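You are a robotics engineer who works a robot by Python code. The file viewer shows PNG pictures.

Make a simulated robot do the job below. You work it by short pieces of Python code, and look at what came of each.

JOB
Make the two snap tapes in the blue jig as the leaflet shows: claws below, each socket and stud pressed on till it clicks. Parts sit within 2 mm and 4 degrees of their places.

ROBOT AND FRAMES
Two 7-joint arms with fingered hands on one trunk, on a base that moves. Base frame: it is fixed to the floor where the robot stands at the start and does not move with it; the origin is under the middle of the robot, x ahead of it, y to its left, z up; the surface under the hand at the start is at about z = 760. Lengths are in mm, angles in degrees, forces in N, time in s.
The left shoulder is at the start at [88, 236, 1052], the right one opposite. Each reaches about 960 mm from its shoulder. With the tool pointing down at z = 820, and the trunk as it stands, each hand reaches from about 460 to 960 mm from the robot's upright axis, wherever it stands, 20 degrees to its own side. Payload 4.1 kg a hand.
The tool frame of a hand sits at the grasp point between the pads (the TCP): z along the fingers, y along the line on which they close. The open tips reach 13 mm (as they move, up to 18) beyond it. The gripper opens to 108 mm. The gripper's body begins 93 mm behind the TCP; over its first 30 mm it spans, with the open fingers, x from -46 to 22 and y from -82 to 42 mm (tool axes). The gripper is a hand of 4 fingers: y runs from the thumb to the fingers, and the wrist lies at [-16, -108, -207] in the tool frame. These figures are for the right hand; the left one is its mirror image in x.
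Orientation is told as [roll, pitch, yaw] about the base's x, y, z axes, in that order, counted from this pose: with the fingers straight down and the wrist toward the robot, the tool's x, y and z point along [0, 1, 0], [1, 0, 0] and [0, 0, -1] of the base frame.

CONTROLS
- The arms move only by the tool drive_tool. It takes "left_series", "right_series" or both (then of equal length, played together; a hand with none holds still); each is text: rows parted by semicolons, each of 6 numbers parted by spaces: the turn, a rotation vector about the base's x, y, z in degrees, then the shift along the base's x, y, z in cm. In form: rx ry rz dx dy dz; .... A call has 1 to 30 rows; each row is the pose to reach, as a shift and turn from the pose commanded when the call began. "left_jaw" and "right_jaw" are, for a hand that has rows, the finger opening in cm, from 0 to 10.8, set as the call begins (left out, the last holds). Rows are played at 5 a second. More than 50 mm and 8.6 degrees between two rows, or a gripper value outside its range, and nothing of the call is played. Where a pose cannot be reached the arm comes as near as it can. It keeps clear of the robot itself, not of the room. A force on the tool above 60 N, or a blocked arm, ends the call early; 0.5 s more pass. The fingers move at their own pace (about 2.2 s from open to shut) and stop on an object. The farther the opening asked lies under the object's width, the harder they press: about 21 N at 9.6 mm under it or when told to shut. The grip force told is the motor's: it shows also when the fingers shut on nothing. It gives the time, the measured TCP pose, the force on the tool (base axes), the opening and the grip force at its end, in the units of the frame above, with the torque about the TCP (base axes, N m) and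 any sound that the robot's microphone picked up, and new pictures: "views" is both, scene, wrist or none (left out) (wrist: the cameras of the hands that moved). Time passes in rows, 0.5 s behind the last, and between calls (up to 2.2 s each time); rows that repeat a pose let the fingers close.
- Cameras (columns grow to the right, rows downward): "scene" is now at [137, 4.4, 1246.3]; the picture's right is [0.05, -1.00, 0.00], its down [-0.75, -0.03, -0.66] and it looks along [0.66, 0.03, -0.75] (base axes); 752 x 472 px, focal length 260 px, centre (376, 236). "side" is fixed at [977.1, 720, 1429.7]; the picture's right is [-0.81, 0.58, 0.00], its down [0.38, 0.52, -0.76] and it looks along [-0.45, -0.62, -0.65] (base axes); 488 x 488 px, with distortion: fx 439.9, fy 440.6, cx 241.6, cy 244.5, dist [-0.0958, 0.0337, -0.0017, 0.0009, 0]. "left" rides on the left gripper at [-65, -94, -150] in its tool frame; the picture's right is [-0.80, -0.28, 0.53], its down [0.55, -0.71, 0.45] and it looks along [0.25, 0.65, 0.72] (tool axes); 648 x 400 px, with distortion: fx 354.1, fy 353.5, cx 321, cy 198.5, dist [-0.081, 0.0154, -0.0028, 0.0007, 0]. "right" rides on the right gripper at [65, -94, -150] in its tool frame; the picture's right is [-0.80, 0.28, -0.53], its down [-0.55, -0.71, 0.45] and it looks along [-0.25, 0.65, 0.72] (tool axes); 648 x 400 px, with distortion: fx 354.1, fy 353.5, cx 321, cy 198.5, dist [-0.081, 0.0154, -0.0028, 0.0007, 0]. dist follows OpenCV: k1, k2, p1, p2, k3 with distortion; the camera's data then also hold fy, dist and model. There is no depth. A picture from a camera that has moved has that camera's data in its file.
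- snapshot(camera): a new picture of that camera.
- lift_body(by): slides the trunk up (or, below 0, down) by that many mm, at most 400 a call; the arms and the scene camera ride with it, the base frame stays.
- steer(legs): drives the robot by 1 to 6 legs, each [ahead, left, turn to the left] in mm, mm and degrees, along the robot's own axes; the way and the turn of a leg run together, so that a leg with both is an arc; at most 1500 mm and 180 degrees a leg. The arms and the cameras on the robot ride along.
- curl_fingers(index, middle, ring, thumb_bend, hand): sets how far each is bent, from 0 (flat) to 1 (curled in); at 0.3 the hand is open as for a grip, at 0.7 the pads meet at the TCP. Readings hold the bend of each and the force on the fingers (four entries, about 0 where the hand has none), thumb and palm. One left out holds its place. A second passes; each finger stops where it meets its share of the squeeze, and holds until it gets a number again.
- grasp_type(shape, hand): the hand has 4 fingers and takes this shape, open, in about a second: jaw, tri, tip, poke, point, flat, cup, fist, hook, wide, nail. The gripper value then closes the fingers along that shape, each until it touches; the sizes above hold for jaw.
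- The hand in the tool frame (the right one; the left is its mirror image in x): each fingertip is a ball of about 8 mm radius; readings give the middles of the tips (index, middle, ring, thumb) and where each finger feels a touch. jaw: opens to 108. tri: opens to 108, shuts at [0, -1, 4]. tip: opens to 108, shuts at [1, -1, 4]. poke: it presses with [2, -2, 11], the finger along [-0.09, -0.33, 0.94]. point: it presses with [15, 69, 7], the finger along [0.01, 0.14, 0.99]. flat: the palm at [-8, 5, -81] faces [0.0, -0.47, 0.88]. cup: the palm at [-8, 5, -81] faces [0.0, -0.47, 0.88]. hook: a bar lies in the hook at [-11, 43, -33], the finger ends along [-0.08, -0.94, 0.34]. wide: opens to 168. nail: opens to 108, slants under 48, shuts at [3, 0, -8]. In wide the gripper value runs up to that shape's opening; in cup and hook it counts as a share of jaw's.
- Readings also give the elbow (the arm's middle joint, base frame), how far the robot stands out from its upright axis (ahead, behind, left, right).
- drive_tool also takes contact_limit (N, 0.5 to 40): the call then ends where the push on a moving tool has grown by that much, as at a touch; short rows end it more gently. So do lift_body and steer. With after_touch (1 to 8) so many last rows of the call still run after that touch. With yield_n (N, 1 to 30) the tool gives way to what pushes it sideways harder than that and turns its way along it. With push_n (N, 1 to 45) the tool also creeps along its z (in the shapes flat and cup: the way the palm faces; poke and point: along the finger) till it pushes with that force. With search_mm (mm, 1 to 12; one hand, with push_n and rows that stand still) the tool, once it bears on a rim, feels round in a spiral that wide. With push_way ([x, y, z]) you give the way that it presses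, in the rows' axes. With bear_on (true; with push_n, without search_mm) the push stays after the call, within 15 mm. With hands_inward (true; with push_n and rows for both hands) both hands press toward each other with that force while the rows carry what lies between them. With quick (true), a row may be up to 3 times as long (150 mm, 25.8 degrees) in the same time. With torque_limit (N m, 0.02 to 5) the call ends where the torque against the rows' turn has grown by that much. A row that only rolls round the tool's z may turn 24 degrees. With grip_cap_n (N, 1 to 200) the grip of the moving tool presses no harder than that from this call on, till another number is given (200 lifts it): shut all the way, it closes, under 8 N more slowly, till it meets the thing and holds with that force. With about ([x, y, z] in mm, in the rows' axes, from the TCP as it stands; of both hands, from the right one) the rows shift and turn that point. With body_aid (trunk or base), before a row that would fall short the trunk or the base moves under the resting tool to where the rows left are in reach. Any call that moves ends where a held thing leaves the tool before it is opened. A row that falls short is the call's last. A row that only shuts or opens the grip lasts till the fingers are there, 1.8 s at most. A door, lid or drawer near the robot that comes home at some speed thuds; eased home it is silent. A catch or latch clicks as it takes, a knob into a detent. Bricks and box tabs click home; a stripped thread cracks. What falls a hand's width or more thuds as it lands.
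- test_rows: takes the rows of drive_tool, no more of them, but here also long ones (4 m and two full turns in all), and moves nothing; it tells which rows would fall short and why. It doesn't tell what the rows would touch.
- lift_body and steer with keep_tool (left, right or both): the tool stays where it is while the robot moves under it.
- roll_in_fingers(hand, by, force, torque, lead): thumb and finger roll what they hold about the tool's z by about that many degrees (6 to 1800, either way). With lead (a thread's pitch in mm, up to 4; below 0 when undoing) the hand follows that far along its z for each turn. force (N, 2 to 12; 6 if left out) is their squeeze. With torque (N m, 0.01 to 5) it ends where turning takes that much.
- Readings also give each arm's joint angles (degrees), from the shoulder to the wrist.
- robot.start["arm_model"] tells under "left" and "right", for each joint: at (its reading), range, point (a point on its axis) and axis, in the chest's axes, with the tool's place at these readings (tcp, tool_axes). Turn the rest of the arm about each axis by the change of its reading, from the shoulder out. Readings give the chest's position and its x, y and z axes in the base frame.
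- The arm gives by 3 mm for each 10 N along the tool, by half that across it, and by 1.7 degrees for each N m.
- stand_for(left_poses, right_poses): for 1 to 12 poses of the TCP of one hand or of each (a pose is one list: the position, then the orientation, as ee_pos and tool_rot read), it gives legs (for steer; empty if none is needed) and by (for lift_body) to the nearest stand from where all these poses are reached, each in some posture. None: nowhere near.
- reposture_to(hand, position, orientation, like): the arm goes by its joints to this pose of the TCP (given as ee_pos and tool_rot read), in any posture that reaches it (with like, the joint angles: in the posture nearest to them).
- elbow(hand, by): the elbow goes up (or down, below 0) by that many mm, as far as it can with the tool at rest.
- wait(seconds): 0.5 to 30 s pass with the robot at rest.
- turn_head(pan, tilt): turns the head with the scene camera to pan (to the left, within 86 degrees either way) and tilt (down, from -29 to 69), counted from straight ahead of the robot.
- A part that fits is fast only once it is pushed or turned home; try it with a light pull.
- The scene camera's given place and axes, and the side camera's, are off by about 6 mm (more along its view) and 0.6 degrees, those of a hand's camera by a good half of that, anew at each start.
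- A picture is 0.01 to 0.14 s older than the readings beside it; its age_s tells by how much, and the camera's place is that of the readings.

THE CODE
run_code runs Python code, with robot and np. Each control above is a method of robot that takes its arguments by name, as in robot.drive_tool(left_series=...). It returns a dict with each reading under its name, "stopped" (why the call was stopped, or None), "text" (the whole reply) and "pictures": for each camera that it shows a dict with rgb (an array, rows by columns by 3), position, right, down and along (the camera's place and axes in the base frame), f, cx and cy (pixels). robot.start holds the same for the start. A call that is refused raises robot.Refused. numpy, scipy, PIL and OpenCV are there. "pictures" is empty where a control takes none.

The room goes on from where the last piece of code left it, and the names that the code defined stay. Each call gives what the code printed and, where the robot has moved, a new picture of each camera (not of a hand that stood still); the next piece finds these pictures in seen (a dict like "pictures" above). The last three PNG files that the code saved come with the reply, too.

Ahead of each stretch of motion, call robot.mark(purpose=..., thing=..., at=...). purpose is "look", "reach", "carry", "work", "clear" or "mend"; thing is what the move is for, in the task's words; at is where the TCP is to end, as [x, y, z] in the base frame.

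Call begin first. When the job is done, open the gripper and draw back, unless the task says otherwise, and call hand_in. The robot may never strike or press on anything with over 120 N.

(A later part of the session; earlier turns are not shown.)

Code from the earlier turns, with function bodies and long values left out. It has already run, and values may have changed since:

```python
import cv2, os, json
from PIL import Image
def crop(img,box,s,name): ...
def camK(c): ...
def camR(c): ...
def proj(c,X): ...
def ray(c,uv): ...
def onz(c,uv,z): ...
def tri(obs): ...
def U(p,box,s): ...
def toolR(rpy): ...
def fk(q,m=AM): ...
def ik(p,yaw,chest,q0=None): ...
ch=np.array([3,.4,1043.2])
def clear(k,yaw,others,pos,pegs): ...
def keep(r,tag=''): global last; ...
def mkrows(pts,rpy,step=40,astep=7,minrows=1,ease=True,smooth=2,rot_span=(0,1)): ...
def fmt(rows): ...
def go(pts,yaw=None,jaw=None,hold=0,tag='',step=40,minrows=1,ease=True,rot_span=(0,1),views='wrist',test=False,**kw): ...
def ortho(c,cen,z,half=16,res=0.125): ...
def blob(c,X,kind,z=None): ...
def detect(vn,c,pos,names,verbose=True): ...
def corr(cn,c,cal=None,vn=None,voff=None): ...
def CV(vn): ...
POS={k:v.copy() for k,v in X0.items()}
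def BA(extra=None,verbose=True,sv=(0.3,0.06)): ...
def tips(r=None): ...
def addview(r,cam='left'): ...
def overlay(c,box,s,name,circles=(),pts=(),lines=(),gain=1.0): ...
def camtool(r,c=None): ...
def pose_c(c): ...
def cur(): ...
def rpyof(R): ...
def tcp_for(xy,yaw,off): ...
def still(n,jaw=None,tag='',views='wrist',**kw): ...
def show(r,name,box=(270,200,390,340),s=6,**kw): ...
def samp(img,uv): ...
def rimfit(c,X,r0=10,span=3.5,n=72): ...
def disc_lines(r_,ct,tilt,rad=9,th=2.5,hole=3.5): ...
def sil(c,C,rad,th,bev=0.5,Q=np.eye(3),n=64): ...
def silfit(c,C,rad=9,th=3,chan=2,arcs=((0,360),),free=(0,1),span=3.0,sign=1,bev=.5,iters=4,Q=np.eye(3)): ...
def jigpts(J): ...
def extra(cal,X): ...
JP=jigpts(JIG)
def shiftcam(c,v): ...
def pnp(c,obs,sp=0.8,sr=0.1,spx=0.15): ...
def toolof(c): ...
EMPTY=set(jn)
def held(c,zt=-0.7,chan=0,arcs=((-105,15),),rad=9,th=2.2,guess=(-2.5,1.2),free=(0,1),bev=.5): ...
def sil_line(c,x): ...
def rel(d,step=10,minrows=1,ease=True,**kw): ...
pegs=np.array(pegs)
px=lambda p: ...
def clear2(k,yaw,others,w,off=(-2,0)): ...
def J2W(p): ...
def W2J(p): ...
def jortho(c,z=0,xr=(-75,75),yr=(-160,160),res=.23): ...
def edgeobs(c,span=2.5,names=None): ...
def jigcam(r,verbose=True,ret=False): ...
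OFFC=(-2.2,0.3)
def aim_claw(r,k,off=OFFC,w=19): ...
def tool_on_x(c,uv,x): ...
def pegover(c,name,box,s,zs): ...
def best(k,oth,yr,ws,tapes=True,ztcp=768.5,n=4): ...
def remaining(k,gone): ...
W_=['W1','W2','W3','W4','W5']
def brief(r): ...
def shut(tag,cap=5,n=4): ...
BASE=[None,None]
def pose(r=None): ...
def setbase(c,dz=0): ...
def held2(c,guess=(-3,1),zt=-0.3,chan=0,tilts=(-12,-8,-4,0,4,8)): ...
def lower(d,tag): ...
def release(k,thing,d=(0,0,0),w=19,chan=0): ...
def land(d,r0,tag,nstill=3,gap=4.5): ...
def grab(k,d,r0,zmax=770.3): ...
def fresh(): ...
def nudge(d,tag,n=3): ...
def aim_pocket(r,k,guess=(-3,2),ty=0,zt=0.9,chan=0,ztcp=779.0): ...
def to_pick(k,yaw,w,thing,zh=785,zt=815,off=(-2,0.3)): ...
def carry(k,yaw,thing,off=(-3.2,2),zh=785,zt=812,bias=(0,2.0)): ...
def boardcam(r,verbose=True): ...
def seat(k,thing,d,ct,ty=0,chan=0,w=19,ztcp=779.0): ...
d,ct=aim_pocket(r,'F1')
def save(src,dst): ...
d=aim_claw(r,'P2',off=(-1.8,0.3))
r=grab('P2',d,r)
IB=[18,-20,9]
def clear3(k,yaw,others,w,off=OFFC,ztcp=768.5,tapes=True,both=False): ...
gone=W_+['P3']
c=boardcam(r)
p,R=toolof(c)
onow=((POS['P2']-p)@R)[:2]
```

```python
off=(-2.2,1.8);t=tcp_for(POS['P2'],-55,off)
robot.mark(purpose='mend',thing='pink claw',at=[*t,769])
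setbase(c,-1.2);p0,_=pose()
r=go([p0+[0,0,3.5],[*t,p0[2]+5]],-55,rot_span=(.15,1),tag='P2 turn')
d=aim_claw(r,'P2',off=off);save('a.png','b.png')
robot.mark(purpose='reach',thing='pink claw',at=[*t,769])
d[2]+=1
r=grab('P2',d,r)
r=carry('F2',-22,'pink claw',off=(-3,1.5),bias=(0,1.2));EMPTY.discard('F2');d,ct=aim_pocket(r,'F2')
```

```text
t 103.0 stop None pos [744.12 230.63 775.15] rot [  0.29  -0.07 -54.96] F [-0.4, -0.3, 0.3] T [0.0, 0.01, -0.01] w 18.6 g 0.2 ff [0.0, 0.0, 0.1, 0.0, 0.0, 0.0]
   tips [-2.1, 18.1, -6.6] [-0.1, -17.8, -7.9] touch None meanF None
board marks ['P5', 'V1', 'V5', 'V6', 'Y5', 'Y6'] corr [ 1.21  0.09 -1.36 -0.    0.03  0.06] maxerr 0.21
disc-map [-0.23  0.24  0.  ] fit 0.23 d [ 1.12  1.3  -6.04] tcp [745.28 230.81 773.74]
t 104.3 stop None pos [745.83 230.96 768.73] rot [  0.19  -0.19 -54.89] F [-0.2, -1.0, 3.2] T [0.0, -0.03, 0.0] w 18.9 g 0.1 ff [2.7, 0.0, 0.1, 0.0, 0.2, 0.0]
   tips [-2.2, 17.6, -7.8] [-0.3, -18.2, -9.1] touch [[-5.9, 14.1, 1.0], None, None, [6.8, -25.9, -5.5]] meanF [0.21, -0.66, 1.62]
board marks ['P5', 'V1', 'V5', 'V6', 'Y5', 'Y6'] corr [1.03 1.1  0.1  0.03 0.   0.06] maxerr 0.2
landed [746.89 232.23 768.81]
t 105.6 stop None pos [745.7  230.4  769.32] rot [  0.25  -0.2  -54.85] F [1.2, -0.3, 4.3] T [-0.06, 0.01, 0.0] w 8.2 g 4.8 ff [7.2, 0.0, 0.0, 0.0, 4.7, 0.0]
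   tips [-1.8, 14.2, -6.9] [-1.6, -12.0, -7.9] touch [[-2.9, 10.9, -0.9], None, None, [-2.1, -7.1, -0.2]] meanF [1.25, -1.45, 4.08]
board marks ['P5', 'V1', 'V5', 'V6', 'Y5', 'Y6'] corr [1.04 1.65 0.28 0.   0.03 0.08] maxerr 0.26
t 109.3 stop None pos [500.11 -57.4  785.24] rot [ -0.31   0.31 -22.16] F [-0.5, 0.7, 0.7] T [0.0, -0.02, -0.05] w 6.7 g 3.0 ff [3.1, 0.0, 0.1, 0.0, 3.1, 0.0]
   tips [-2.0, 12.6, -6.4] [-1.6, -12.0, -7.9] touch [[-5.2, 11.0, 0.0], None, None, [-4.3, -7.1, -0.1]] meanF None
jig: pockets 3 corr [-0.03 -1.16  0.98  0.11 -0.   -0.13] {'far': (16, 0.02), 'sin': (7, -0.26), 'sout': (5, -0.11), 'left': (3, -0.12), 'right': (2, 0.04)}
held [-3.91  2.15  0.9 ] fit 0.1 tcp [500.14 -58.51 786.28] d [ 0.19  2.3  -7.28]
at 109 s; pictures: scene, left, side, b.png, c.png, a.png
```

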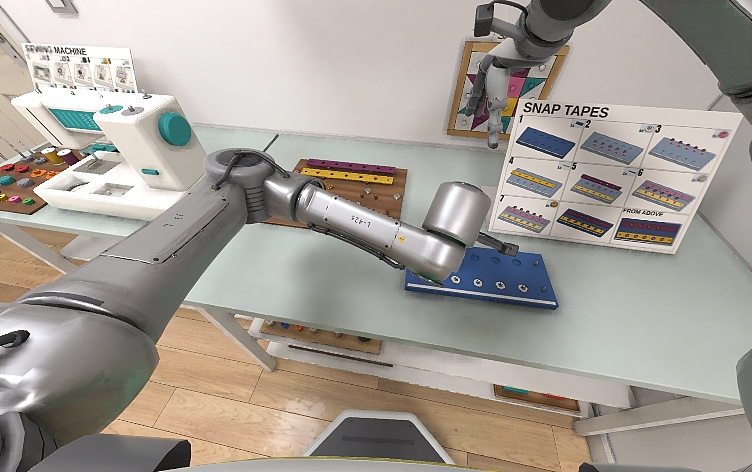

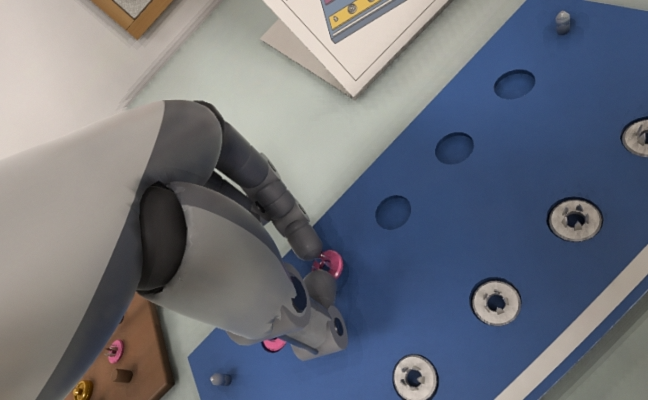

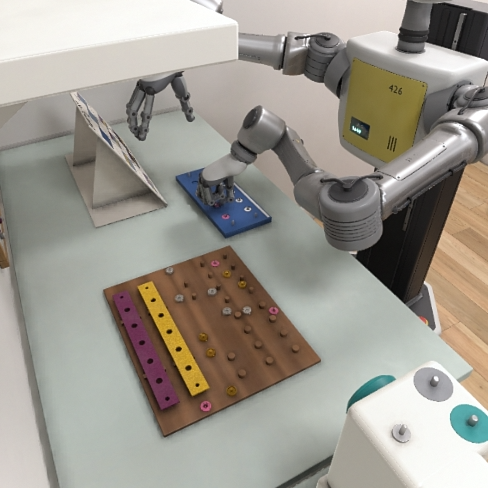

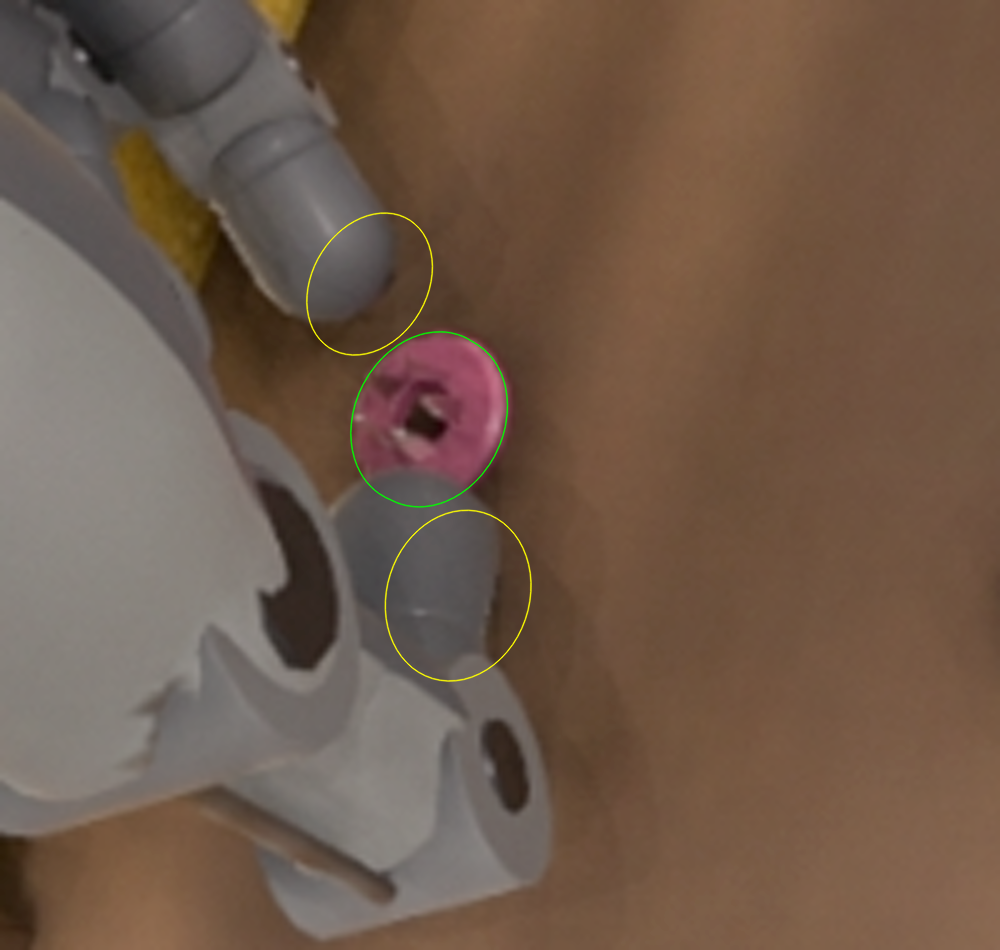

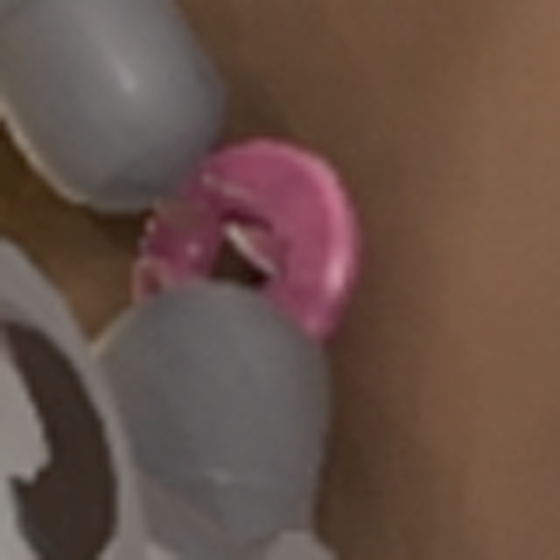

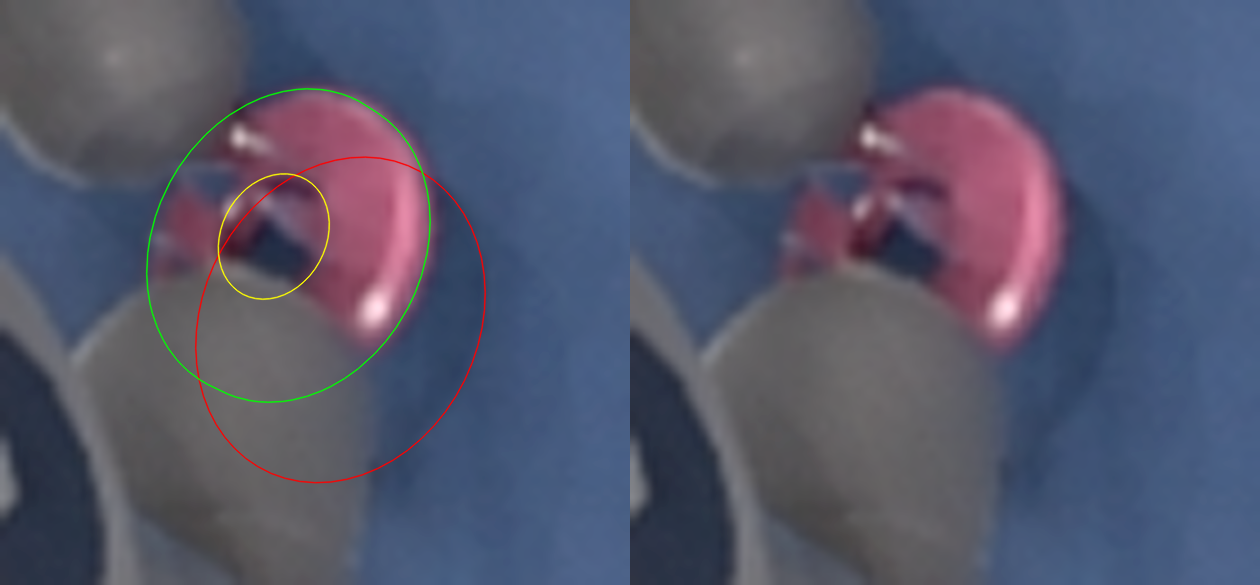

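```python
r=seat('F2','pink claw',d,ct,ty=-2)
r=to_pick('P4',-14,19,'pink claw');d=aim_claw(r,'P4',off=(-1.6,0.0))
```

```text
t 110.2 stop None pos [500.36 -55.16 777.89] rot [ -0.39   0.22 -22.2 ] F [-1.1, 0.7, 0.7] T [-0.02, 0.04, 0.01] w 7.2 g 3.0 ff [4.1, 0.0, 0.1, 0.0, 3.2, 0.0]
   tips [-2.0, 12.6, -6.4] [-1.6, -12.0, -7.9] touch [[-5.0, 11.5, 1.7], None, None, [-4.0, -6.5, 0.9]] meanF None
jig: pockets 3 corr [ 0.17 -0.73  0.8   0.19 -0.03 -0.1 ] {'far': (15, 0.02), 'sin': (6, -0.25), 'sout': (5, -0.1), 'left': (4, -0.11)}
held [-3.92  2.17  0.9 ] fit 0.34 tcp [500.65 -55.58 778.83] d [-0.33 -0.61  0.17]
t 112.0 stop None pos [500.27 -55.06 778.26] rot [ -0.41   0.17 -22.2 ] F [0.3, 0.3, 2.8] T [-0.05, -0.05, 0.02] w 20.2 g 0.1 ff [3.0, 0.0, 0.0, 0.0, 0.1, 0.1]
   tips [-1.5, 20.7, -6.5] [-1.3, -17.8, -8.2] touch [[-4.8, 18.5, 2.1], None, None, None] meanF [-0.45, 0.37, 1.95]
jig: pockets 3 corr [ 0.13 -0.6   0.84  0.17 -0.02 -0.11] {'far': (15, 0.02), 'sin': (6, -0.25), 'sout': (5, -0.1), 'left': (4, -0.09)}
seat [-0.54  0.81 -1.3 ] 0.25 tcp [500.51 -55.43 779.22]
t 115.4 stop None pos [598.54 291.33 783.95] rot [  0.21   0.36 -13.71] F [0.2, 0.6, 0.9] T [0.02, 0.0, 0.02] w 19.1 g 0.1 ff [0.1, 0.0, 0.0, 0.0, 0.1, 0.1]
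   tips [-2.1, 17.8, -7.4] [-0.2, -17.8, -7.5] touch None meanF None
board marks ['P4', 'P5', 'Y2', 'Y3', 'Y4'] corr [-0.73  0.6   0.07 -0.03  0.1  -0.03] maxerr 0.26
disc-map [-0.1   0.58  0.  ] fit 0.24 d [  0.53  -0.49 -16.13] tcp [597.58 291.8  783.83]
at 115 s; pictures: scene, left, side, b.png, a.png
```

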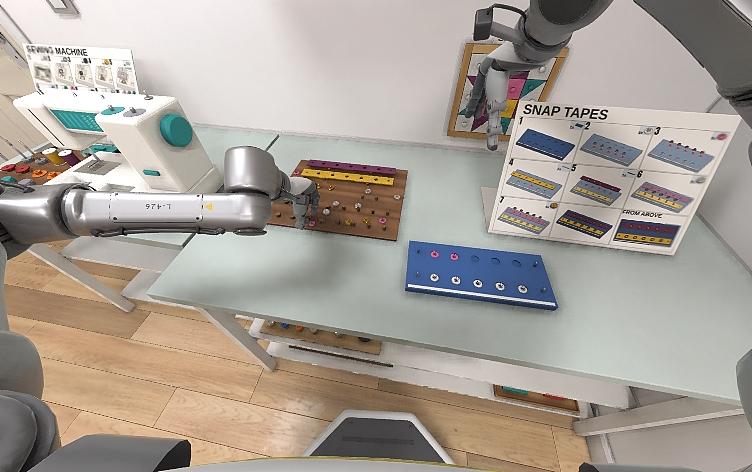

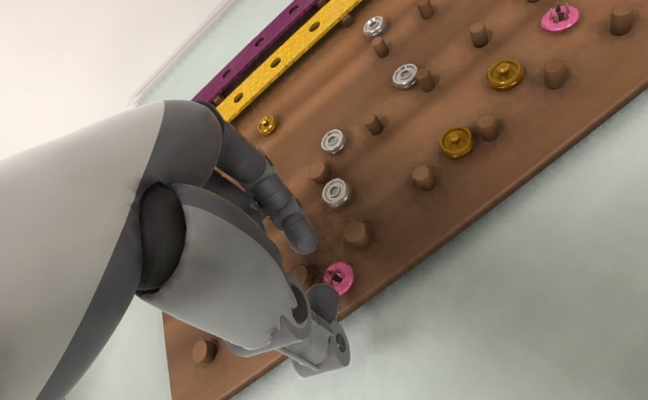

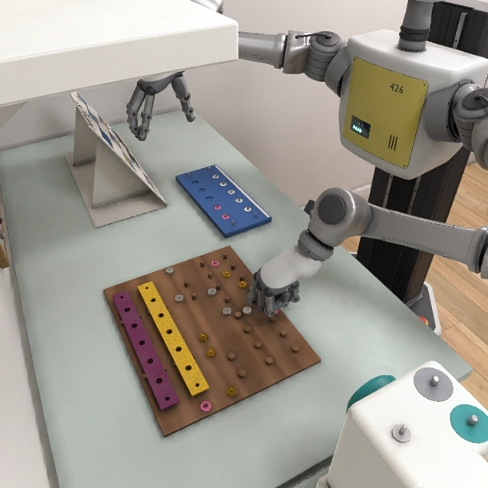

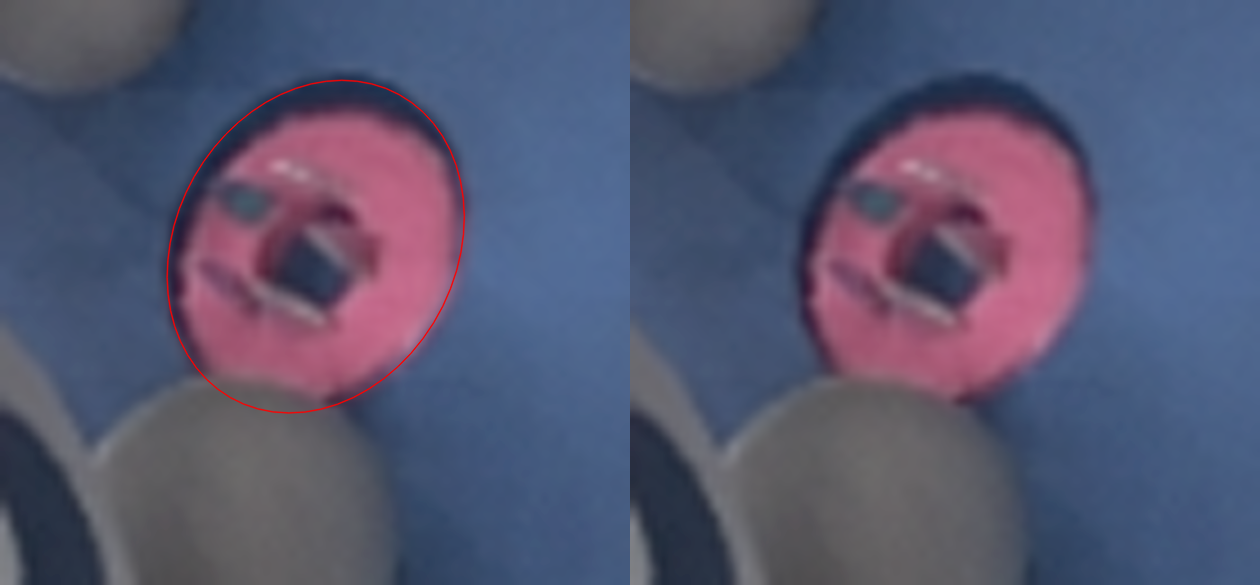

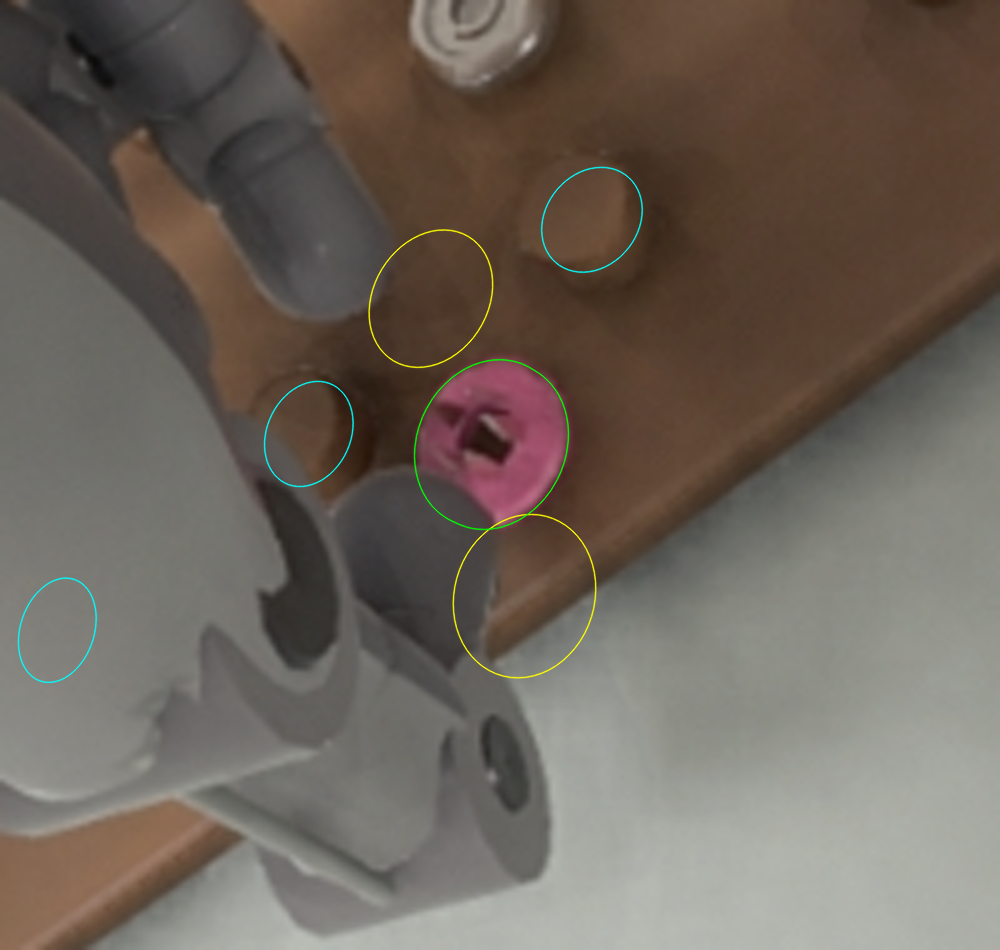

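```python
d=aim_claw(r,'P4',off=(-1.8,-0.8))
r=grab('P4',d,r)
p,Rc=pose()
# first part of the carry ends over the jig, where the seated pink claws are in view
robot.mark(purpose='carry',thing='pink claw',at=[497,-102,779])
rows=[np.r_[0,0,0,0,0,z] for z in (.6,1.4)]
BASE[1]=(p+[0,0,14],Rc)
rows+=[x+[0,0,0,0,0,1.4] for x in mkrows([[*p[:2],p[2]+28],[p[0]-12,p[1]-33,812],[497,15,810]],[0,0,-22],step=45,rot_span=(.1,.85))]
r=keep(robot.drive_tool(left_series=fmt(rows),views='wrist'),'F pass');brief(r)
c=jigcam(r);setbase(c)
def seats(c,ks,name='a.png',half=14):
    ims=[]
    for k in ks:
        o,_,_=ortho(c,JP[k],JP[k][2],half,0.08);o=o.copy();n=o.shape[0]
        cv2.circle(o,(n*8-8,n*8-8),int(9.65/.08*16),(0,255,0),1,cv2.LINE_AA,4);cv2.putText(o,k,(5,25),0,.8,(255,255,0),2);ims.append(o)
    while len(ims)%4: ims.append(np.zeros_like(ims[0]))
    Image.fromarray(np.vstack([np.hstack(ims[i:i+4]) for i in range(0,len(ims),4)])).save(name)
seats(c,['F1','F2','F3','N1','N2','N3','N4'])
```

```text
board marks ['P4', 'P5', 'Y2', 'Y3', 'Y4'] corr [-0.73  0.6   0.07 -0.03  0.1  -0.03] maxerr 0.26
disc-map [-0.1   0.58  0.  ] fit 0.24 d [  1.36  -0.48 -16.13] tcp [597.58 291.8  783.83]
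t 117.1 stop None pos [599.02 289.01 769.13] rot [  0.11   0.24 -13.75] F [2.2, 0.9, 3.9] T [-0.05, -0.06, -0.01] w 19.5 g 0.0 ff [4.0, 0.0, 0.0, 0.0, 0.0, 0.1]
   tips [-1.9, 16.6, -8.0] [-1.6, -16.9, -9.1] touch [[-6.4, 14.2, 1.5], None, None, None] meanF [0.43, 0.42, 2.74]
board marks ['Y2', 'Y3', 'Y4'] corr [ 0.57  1.19  0.03  0.03 -0.01  0.05] maxerr 0.14
landed [599.59 290.35 769.21]
t 118.8 stop None pos [599.07 289.17 769.13] rot [  0.19   0.36 -13.76] F [1.8, -0.2, 3.1] T [-0.03, -0.02, -0.03] w 10.6 g 5.1 ff [6.1, 0.0, 0.0, 0.1, 4.7, 0.1]
   tips [-2.4, 13.3, -7.8] [-1.0, -14.1, -8.7] touch [[-2.1, 8.6, -1.5], None, None, [-0.5, -7.5, -0.6]] meanF [0.9, -0.1, 2.82]
board marks ['Y2', 'Y3'] corr [ 0.01  0.95  0.1   0.02 -0.    0.04] maxerr 0.06
t 122.5 stop None pos [497.64  13.96 809.52] rot [ -0.3   -0.28 -21.89] F [0.3, 1.1, 0.4] T [0.01, -0.02, -0.03] w 8.5 g 3.3 ff [3.6, 0.0, 0.0, 0.1, 3.4, 0.0]
   tips [-2.9, 12.8, -7.1] [-0.8, -13.0, -8.9] touch [[-2.1, 8.6, 0.3], None, None, [-2.3, -7.9, -0.5]] meanF None
jig: pockets 3 corr [ 0.4   0.05  0.16 -0.03 -0.01 -0.11] {'far': (19, -0.05), 'sin': (10, -0.09), 'sout': (8, 0.03)}
at 122 s; pictures: scene, left, side, c.png, a.png
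```

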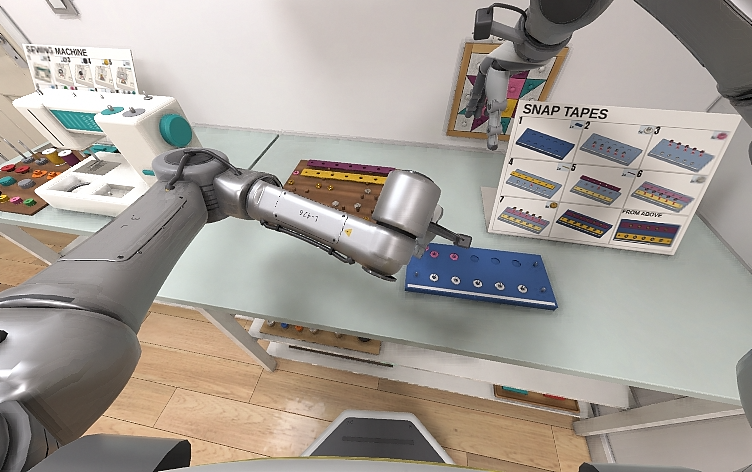

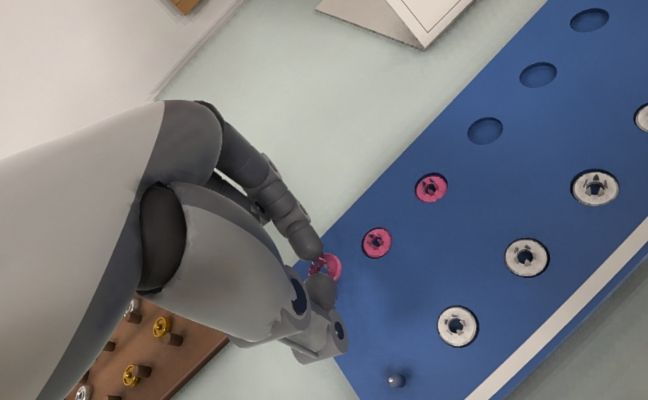

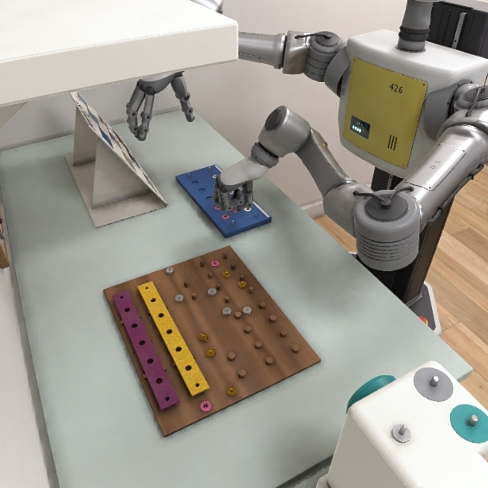

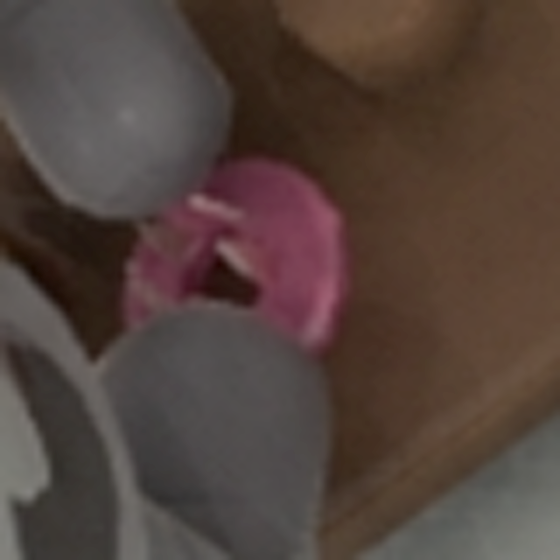

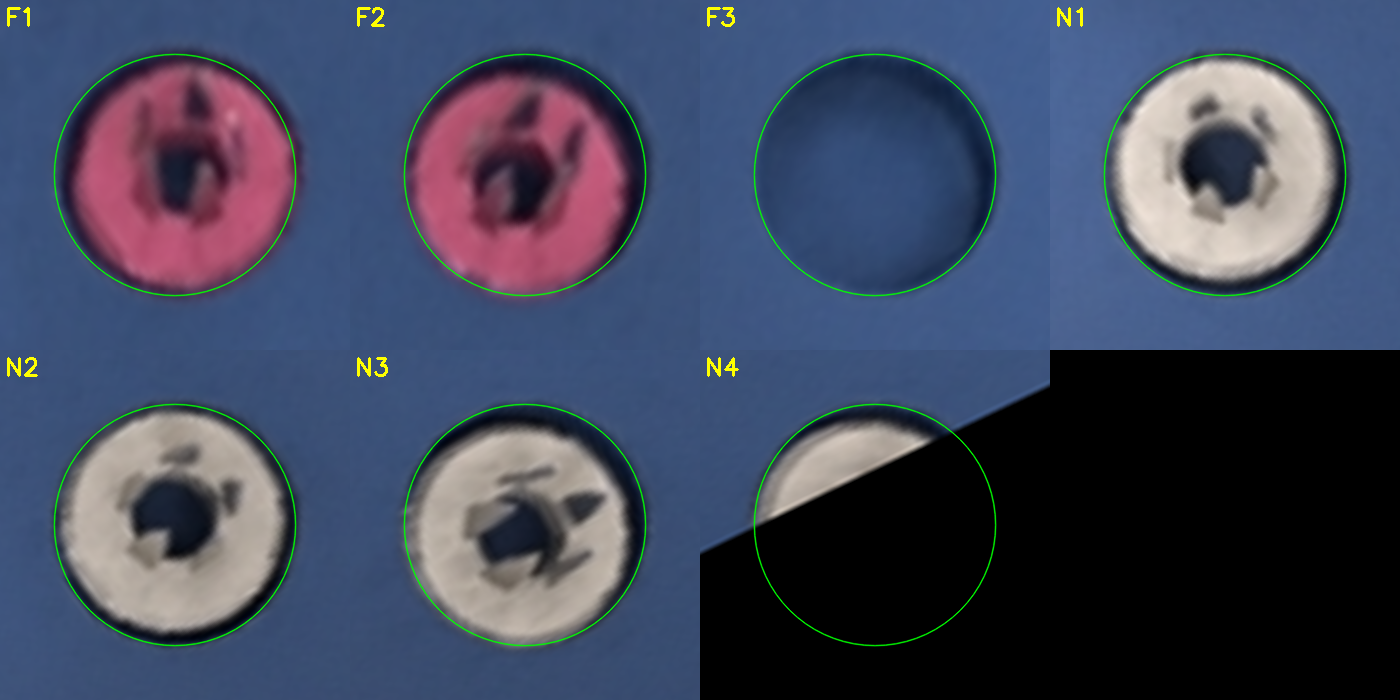

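```python
_,x,e,Q=held2(c,(-3,1),0.9,0,(0,))[0];p,R=toolof(c);ct=(x[:3]-p)@R;print(ct)
t=tcp_for(JP['F3'],-22,ct)
r=go([[t[0],t[1]+25,806],[*t,796],[*t,785]],-22,step=40,tag='F3 hover');EMPTY.discard('F3');d,ct=aim_pocket(r,'F3',ct[:2]);save('a.png','c.png')
r=seat('F3','pink claw',d,ct)
r=to_pick('P1',-24,19,'pink claw',zh=787);d=aim_claw(r,'P1',off=(-1.6,0.0))
```

```text
[-2.5   0.93  0.9 ]
t 123.8 stop None pos [ 494.59 -103.37  784.42] rot [  0.23   0.21 -21.94] F [0.2, 0.3, 0.8] T [-0.01, 0.02, 0.0] w 8.9 g 3.4 ff [4.0, 0.0, 0.0, 0.1, 4.0, 0.0]
   tips [-2.9, 12.8, -7.1] [-0.8, -13.0, -8.9] touch [[-2.3, 10.0, -0.7], None, None, [-2.2, -8.5, -1.3]] meanF None
jig: pockets 2 corr [ 0.75  0.24 -0.37  0.04 -0.04 -0.04] {'far': (15, -0.08), 'sin': (6, -0.1), 'sout': (4, 0.0), 'right': (15, -0.0)}
held [-2.59  1.07  0.9 ] fit 0.08 tcp [ 495.47 -103.1   784.14] d [ 0.59  0.51 -5.14]
t 125.1 stop None pos [ 493.67 -100.46  779.82] rot [  0.09   0.11 -21.88] F [0.5, 0.4, -0.2] T [0.02, 0.02, -0.01] w 8.2 g 3.4 ff [3.2, 0.0, 0.0, 0.0, 3.0, 0.0]
   tips [-2.9, 12.8, -7.1] [-0.8, -13.0, -8.9] touch [[-2.0, 8.9, 0.5], None, None, [-1.9, -8.7, -0.3]] meanF None
jig: pockets 2 corr [ 2.21 -1.14 -0.52  0.02 -0.05 -0.15] {'far': (16, -0.06), 'sin': (6, -0.14), 'sout': (4, 0.01), 'right': (14, 0.02)}
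held [-2.54  1.06  0.9 ] fit 0.15 tcp [ 496.08 -101.84  779.41] d [-0.03 -0.81 -0.41]
t 126.2 stop None pos [ 496.11 -102.94  779.87] rot [  0.06  -0.06 -21.99] F [0.3, -0.7, -0.2] T [0.0, 0.02, -0.02] w 8.1 g 2.4 ff [3.1, 0.1, 0.0, 0.0, 3.0, 0.0]
   tips [-1.5, 12.8, -7.5] [-0.8, -13.0, -8.9] touch [[-0.6, 10.0, -0.7], None, None, [-2.0, -8.3, 0.2]] meanF [-0.15, 0.11, 0.0]
jig: pockets 2 corr [-0.04  0.16 -0.51  0.07  0.01 -0.07] {'far': (16, -0.04), 'sin': (6, -0.1), 'sout': (4, 0.05), 'right': (14, 0.0)}
held [-2.37  0.93  0.9 ] fit 0.18 tcp [ 496.07 -102.73  779.37] d [ 0.03 -0.12 -0.37]
t 127.9 stop None pos [ 496.1  -102.92  779.86] rot [  0.06  -0.06 -21.98] F [-0.4, -0.4, 0.2] T [0.01, 0.0, -0.02] w 17.2 g 0.1 ff [0.0, 0.1, 0.0, 0.0, 0.0, 0.1]
   tips [-2.0, 16.8, -6.7] [-0.9, -18.5, -7.8] touch None meanF [0.05, 0.15, -0.29]
jig: pockets 2 corr [-0.01  0.19 -0.52  0.07  0.02 -0.07] {'far': (16, -0.05), 'sin': (6, -0.11), 'sout': (4, 0.04), 'right': (14, 0.02)}
seat [ 0.14  0.22 -1.3 ] 0.23 tcp [ 496.08 -102.7   779.34]
t 132.8 stop None pos [816.04 386.15 787.7 ] rot [ -0.12   0.04 -23.88] F [-1.4, 0.5, -0.7] T [0.02, 0.0, 0.02] w 17.2 g 0.1 ff [0.0, 0.0, 0.1, 0.1, 0.0, 0.0]
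   tips [-2.0, 16.8, -6.7] [-0.9, -18.5, -7.8] touch None meanF None
board marks ['V0', 'V1', 'V2', 'V3', 'Y0', 'Y1', 'Y2', 'Y3'] corr [ 0.26  0.83  0.01  0.05 -0.02  0.01] maxerr 0.23
disc-map [-0.08  0.1   0.  ] fit 0.19 d [  0.21  -0.43 -20.08] tcp [816.36 387.13 787.78]
at 133 s; pictures: scene, left, side, c.png, b.png, a.png
```

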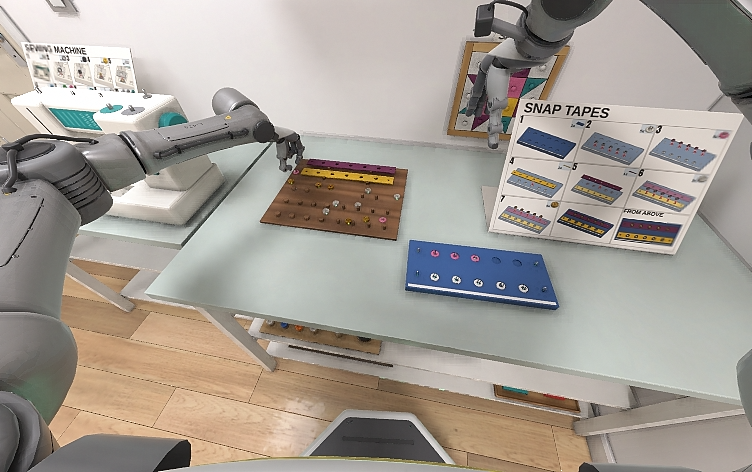

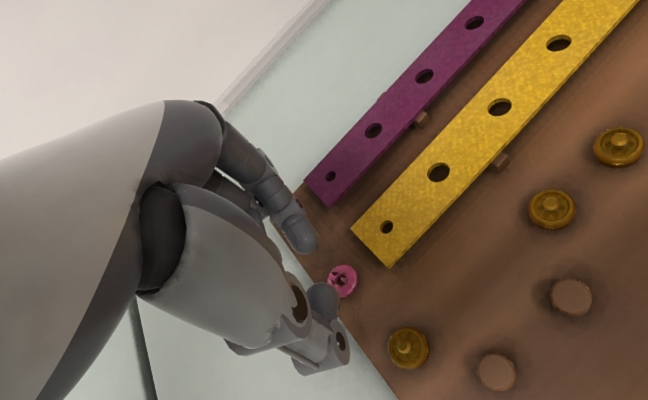

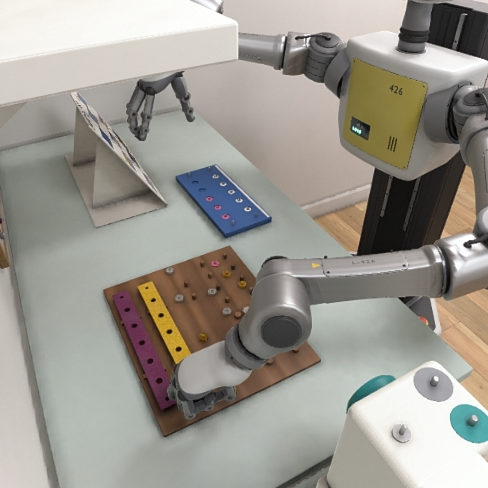

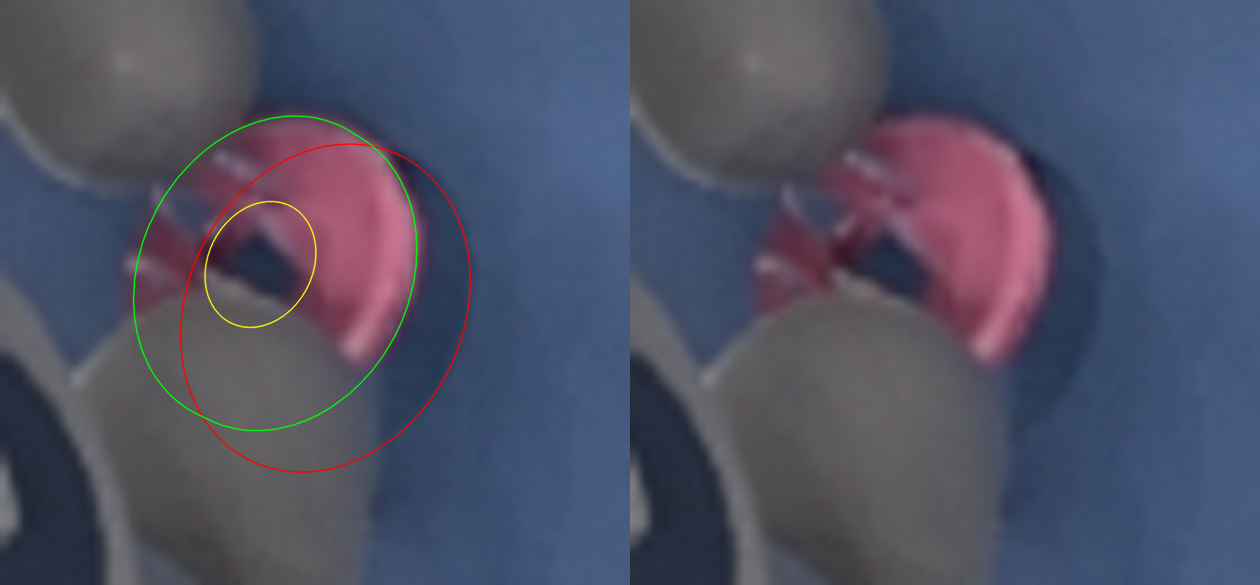

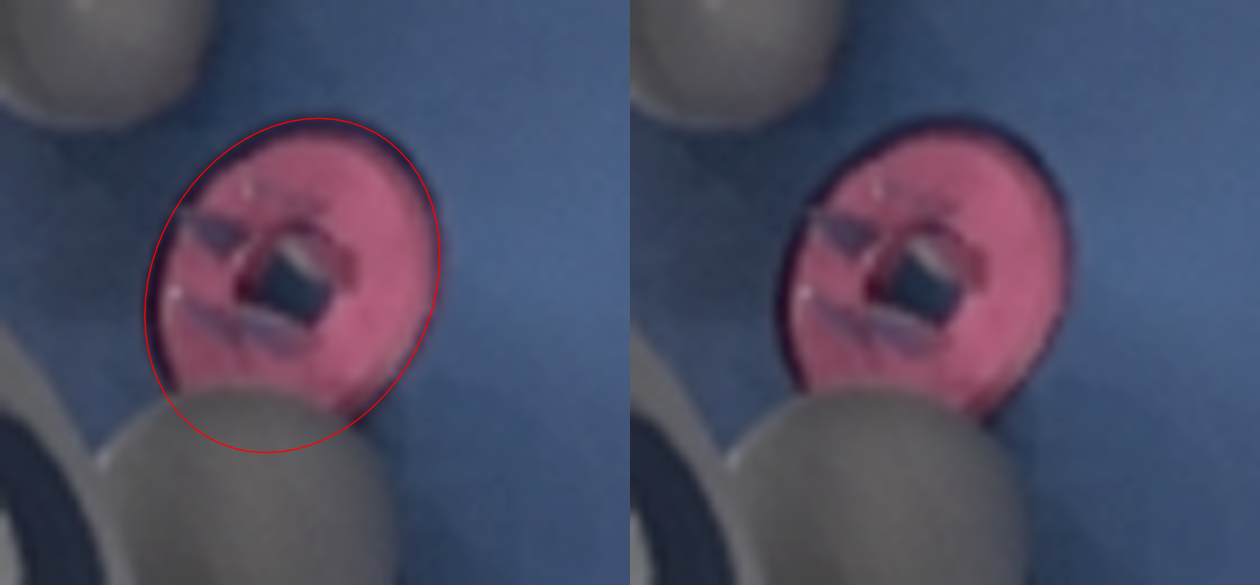

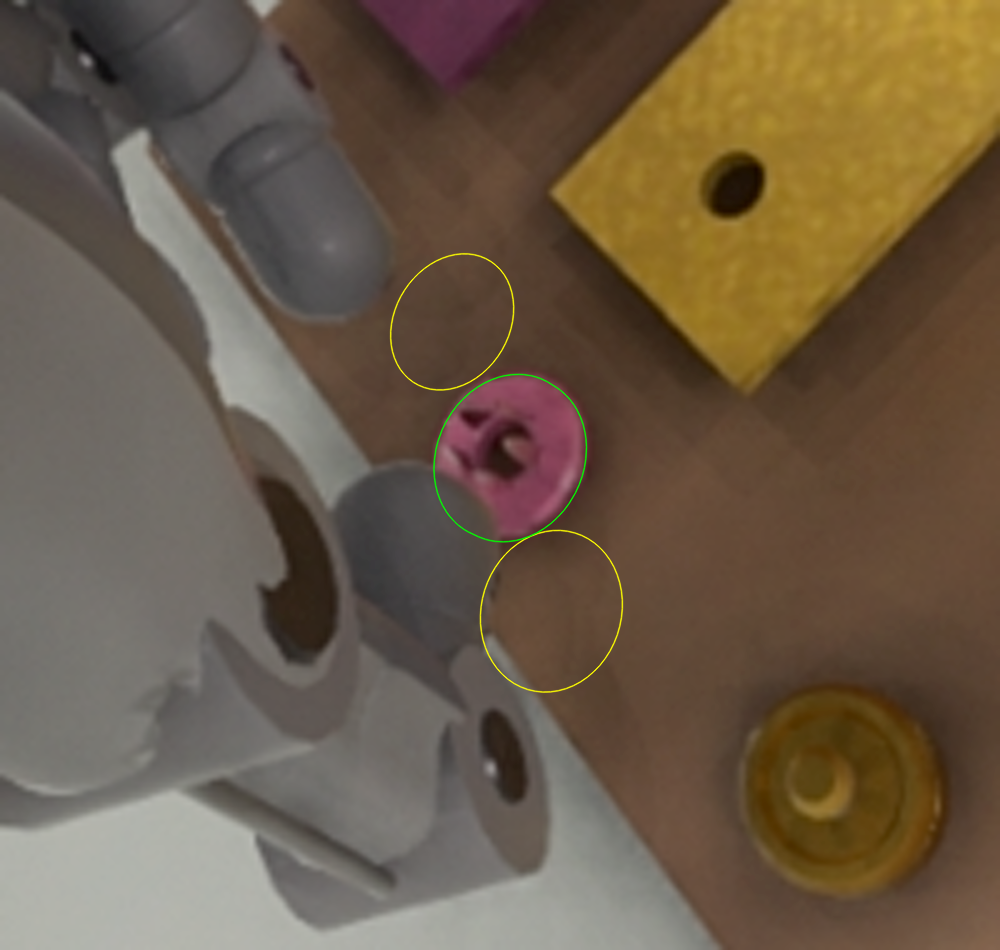

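```python
rP1=r
r=grab('P1',d,r)
r=carry('F4',-22,'pink claw',off=(-3,1.5),bias=(0,1.0));EMPTY.discard('F4');d,ct=aim_pocket(r,'F4')
```

```text
t 134.2 stop None pos [816.98 385.76 770.2 ] rot [  0.1   -0.05 -23.83] F [0.0, 1.3, 2.2] T [-0.02, -0.05, 0.01] w 17.5 g 0.0 ff [2.8, 0.0, 0.0, 0.0, 0.0, 0.0]
   tips [-1.8, 16.7, -7.0] [-0.9, -18.5, -7.8] touch [[-6.2, 15.5, 0.5], None, None, None] meanF [0.64, 0.54, 2.41]
board marks ['V0', 'V1', 'V2', 'Y0', 'Y1', 'Y2'] corr [ 0.43  0.66 -1.16  0.01 -0.01  0.04] maxerr 0.17
landed [817.4  386.51 769.05]
t 136.0 stop None pos [816.57 385.44 770.14] rot [  0.08   0.03 -23.86] F [-0.4, -0.2, 2.6] T [0.01, 0.0, 0.01] w 10.3 g 5.1 ff [5.8, 0.1, 0.0, 0.0, 5.2, 0.0]
   tips [-2.5, 14.1, -8.5] [-1.1, -12.9, -8.9] touch [[-1.8, 10.5, -0.7], None, None, [-0.3, -6.8, -1.5]] meanF [0.11, -0.68, 2.9]
board marks ['V0', 'V1', 'V2', 'Y0', 'Y1', 'Y2'] corr [ 0.43  0.57 -1.22  0.01 -0.    0.04] maxerr 0.16
t 141.6 stop None pos [ 490.56 -145.38  784.12] rot [ -0.17   0.17 -22.1 ] F [-0.6, -0.3, 0.1] T [0.01, 0.01, 0.0] w 7.7 g 5.5 ff [4.6, 0.0, 0.0, 0.0, 4.6, 0.1]
   tips [-2.0, 13.5, -7.5] [-1.0, -12.7, -8.9] touch [[-1.6, 10.7, 1.4], None, None, [0.5, -6.9, 0.2]] meanF None
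jig: pockets 1 corr [ 0.42 -1.16  0.34  0.   -0.04 -0.04] {'far': (12, -0.05), 'sin': (7, -0.1), 'sout': (5, 0.05), 'right': (9, 0.01)}
held [-1.77  2.01  0.9 ] fit 0.2 tcp [ 491.1  -146.61  784.54] d [-0.97 -1.13 -5.54]
at 142 s; pictures: scene, left, side, c.png, a.png
```

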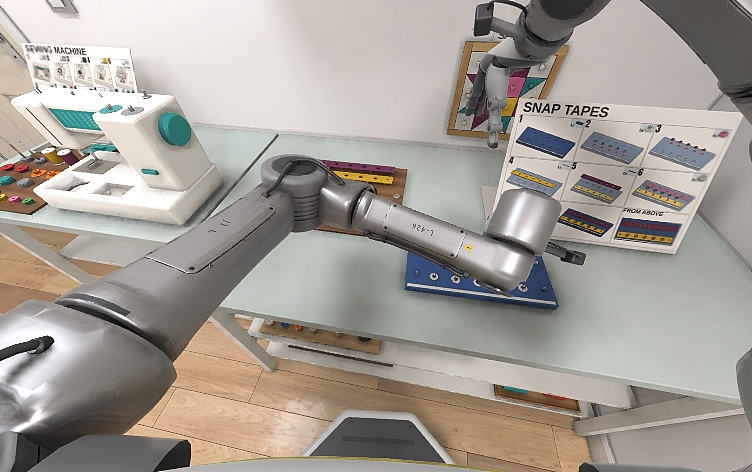

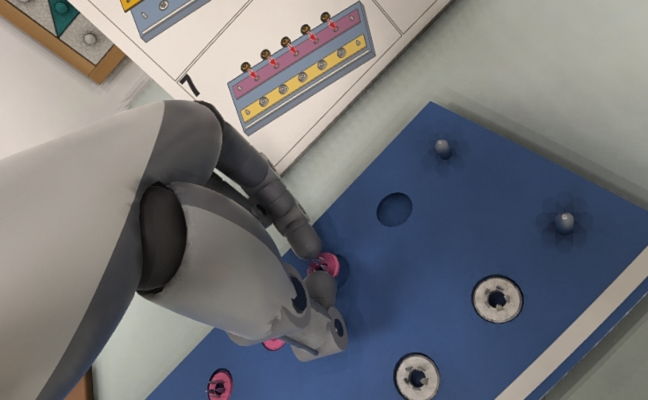

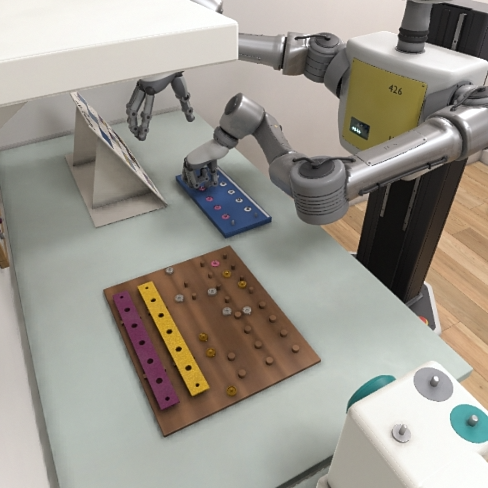

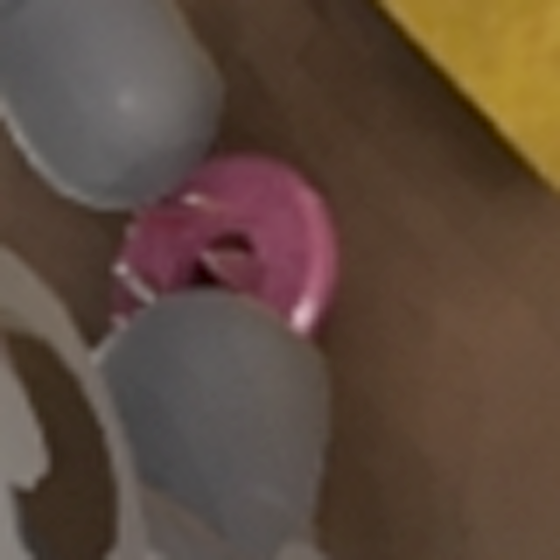

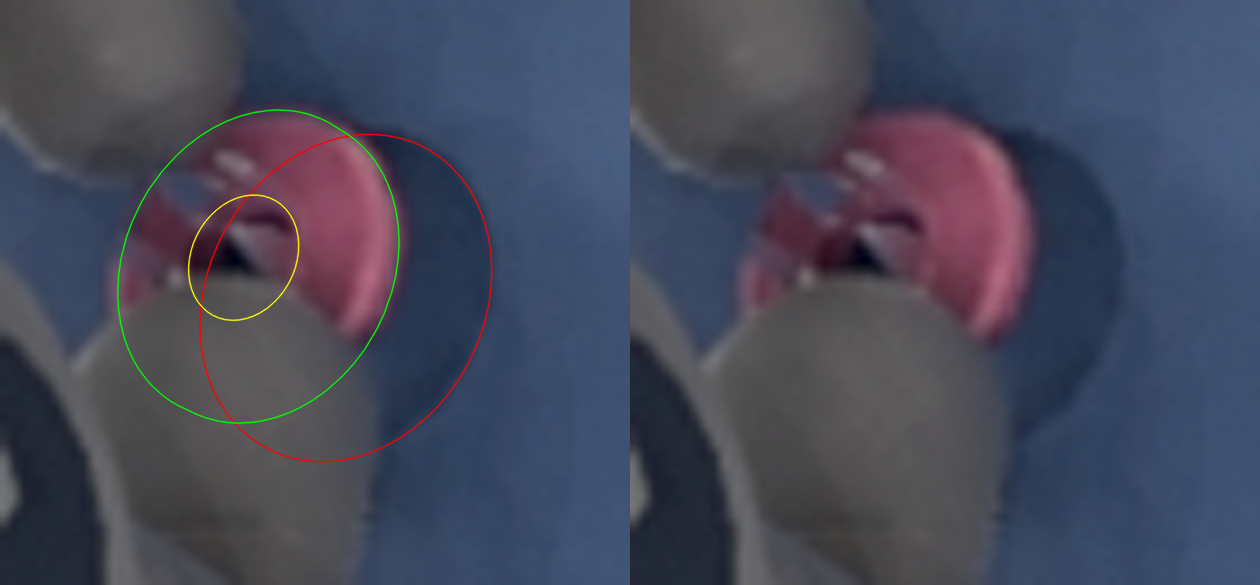

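```python
r=seat('F4','pink claw',d,ct)
gone=W_+['P1','P2','P3','P4']
print(best('P5',remaining('P5',gone),range(-78,-62,2),(19,),n=5))
print(best('P5',remaining('P5',gone),range(-112,-90,2),(19,),n=5))
for y in (-72,-104): print(ik(np.r_[POS['P5'][:2],775],y,ch+[0,100,0])[:2])
```

```text
t 142.9 stop None pos [ 489.58 -148.07  778.89] rot [ -0.1    0.18 -22.03] F [1.2, -0.1, 0.6] T [-0.01, -0.05, -0.02] w 8.4 g 4.4 ff [5.2, 0.1, 0.0, 0.1, 5.1, 0.0]
   tips [-2.0, 13.5, -7.5] [-2.3, -12.5, -8.5] touch [[-1.0, 10.7, -0.1], None, None, [0.4, -7.4, -0.6]] meanF None
jig: pockets 1 corr [ 0.15  0.54  0.02  0.04 -0.02 -0.03] {'far': (12, -0.05), 'sin': (7, -0.09), 'sout': (5, 0.05), 'right': (10, 0.01)}
held [-1.65  1.96  0.9 ] fit 0.21 tcp [ 489.8  -147.48  778.97] d [ 0.33 -0.4   0.03]
t 144.5 stop None pos [ 489.7  -147.98  779.  ] rot [ -0.1    0.17 -22.02] F [-0.1, 0.2, 0.1] T [0.01, -0.02, 0.0] w 17.5 g 0.0 ff [0.2, 0.1, 0.1, 0.0, 0.0, 0.0]
   tips [-1.8, 18.1, -7.3] [-1.1, -18.5, -8.2] touch None meanF [-0.42, 0.15, -0.02]
jig: pockets 1 corr [ 0.09  0.48  0.06  0.05 -0.02 -0.02] {'far': (12, -0.04), 'sin': (7, -0.09), 'sout': (5, 0.06), 'right': (20, 0.02)}
seat [-0.24  0.61 -1.3 ] 0.19 tcp [ 489.84 -147.42  779.11]
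[(2.7, -72.0, 19.0, -1.4, -2.4), (2.6, -70.0, 19.0, -2.2, -2.4), (2.5, -70.0, 19.0, -3.0, -2.4), (2.3, -72.0, 19.0, -2.2, -2.4), (2.2, -68.0, 19.0, -3.0, -2.4)]
[(5.4, -104.0, 19.0, -3.0, -2.4), (5.4, -106.0, 19.0, -2.2, -2.4), (5.2, -106.0, 19.0, -1.4, -2.4), (5.1, -108.0, 19.0, -1.4, 0.0), (5.1, -108.0, 19.0, -1.4, -2.4)]
(array([ 65.96,  42.93, -65.  , 107.66,  75.27, -55.56,   3.76]), np.float64(0.0034013473035345233))
(array([ 69.13,  37.67, -60.56,  93.21, 101.89, -67.42, -41.9 ]), np.float64(0.0007286664313612167))
at 145 s; pictures: scene, left, side, a.png, b.png
```

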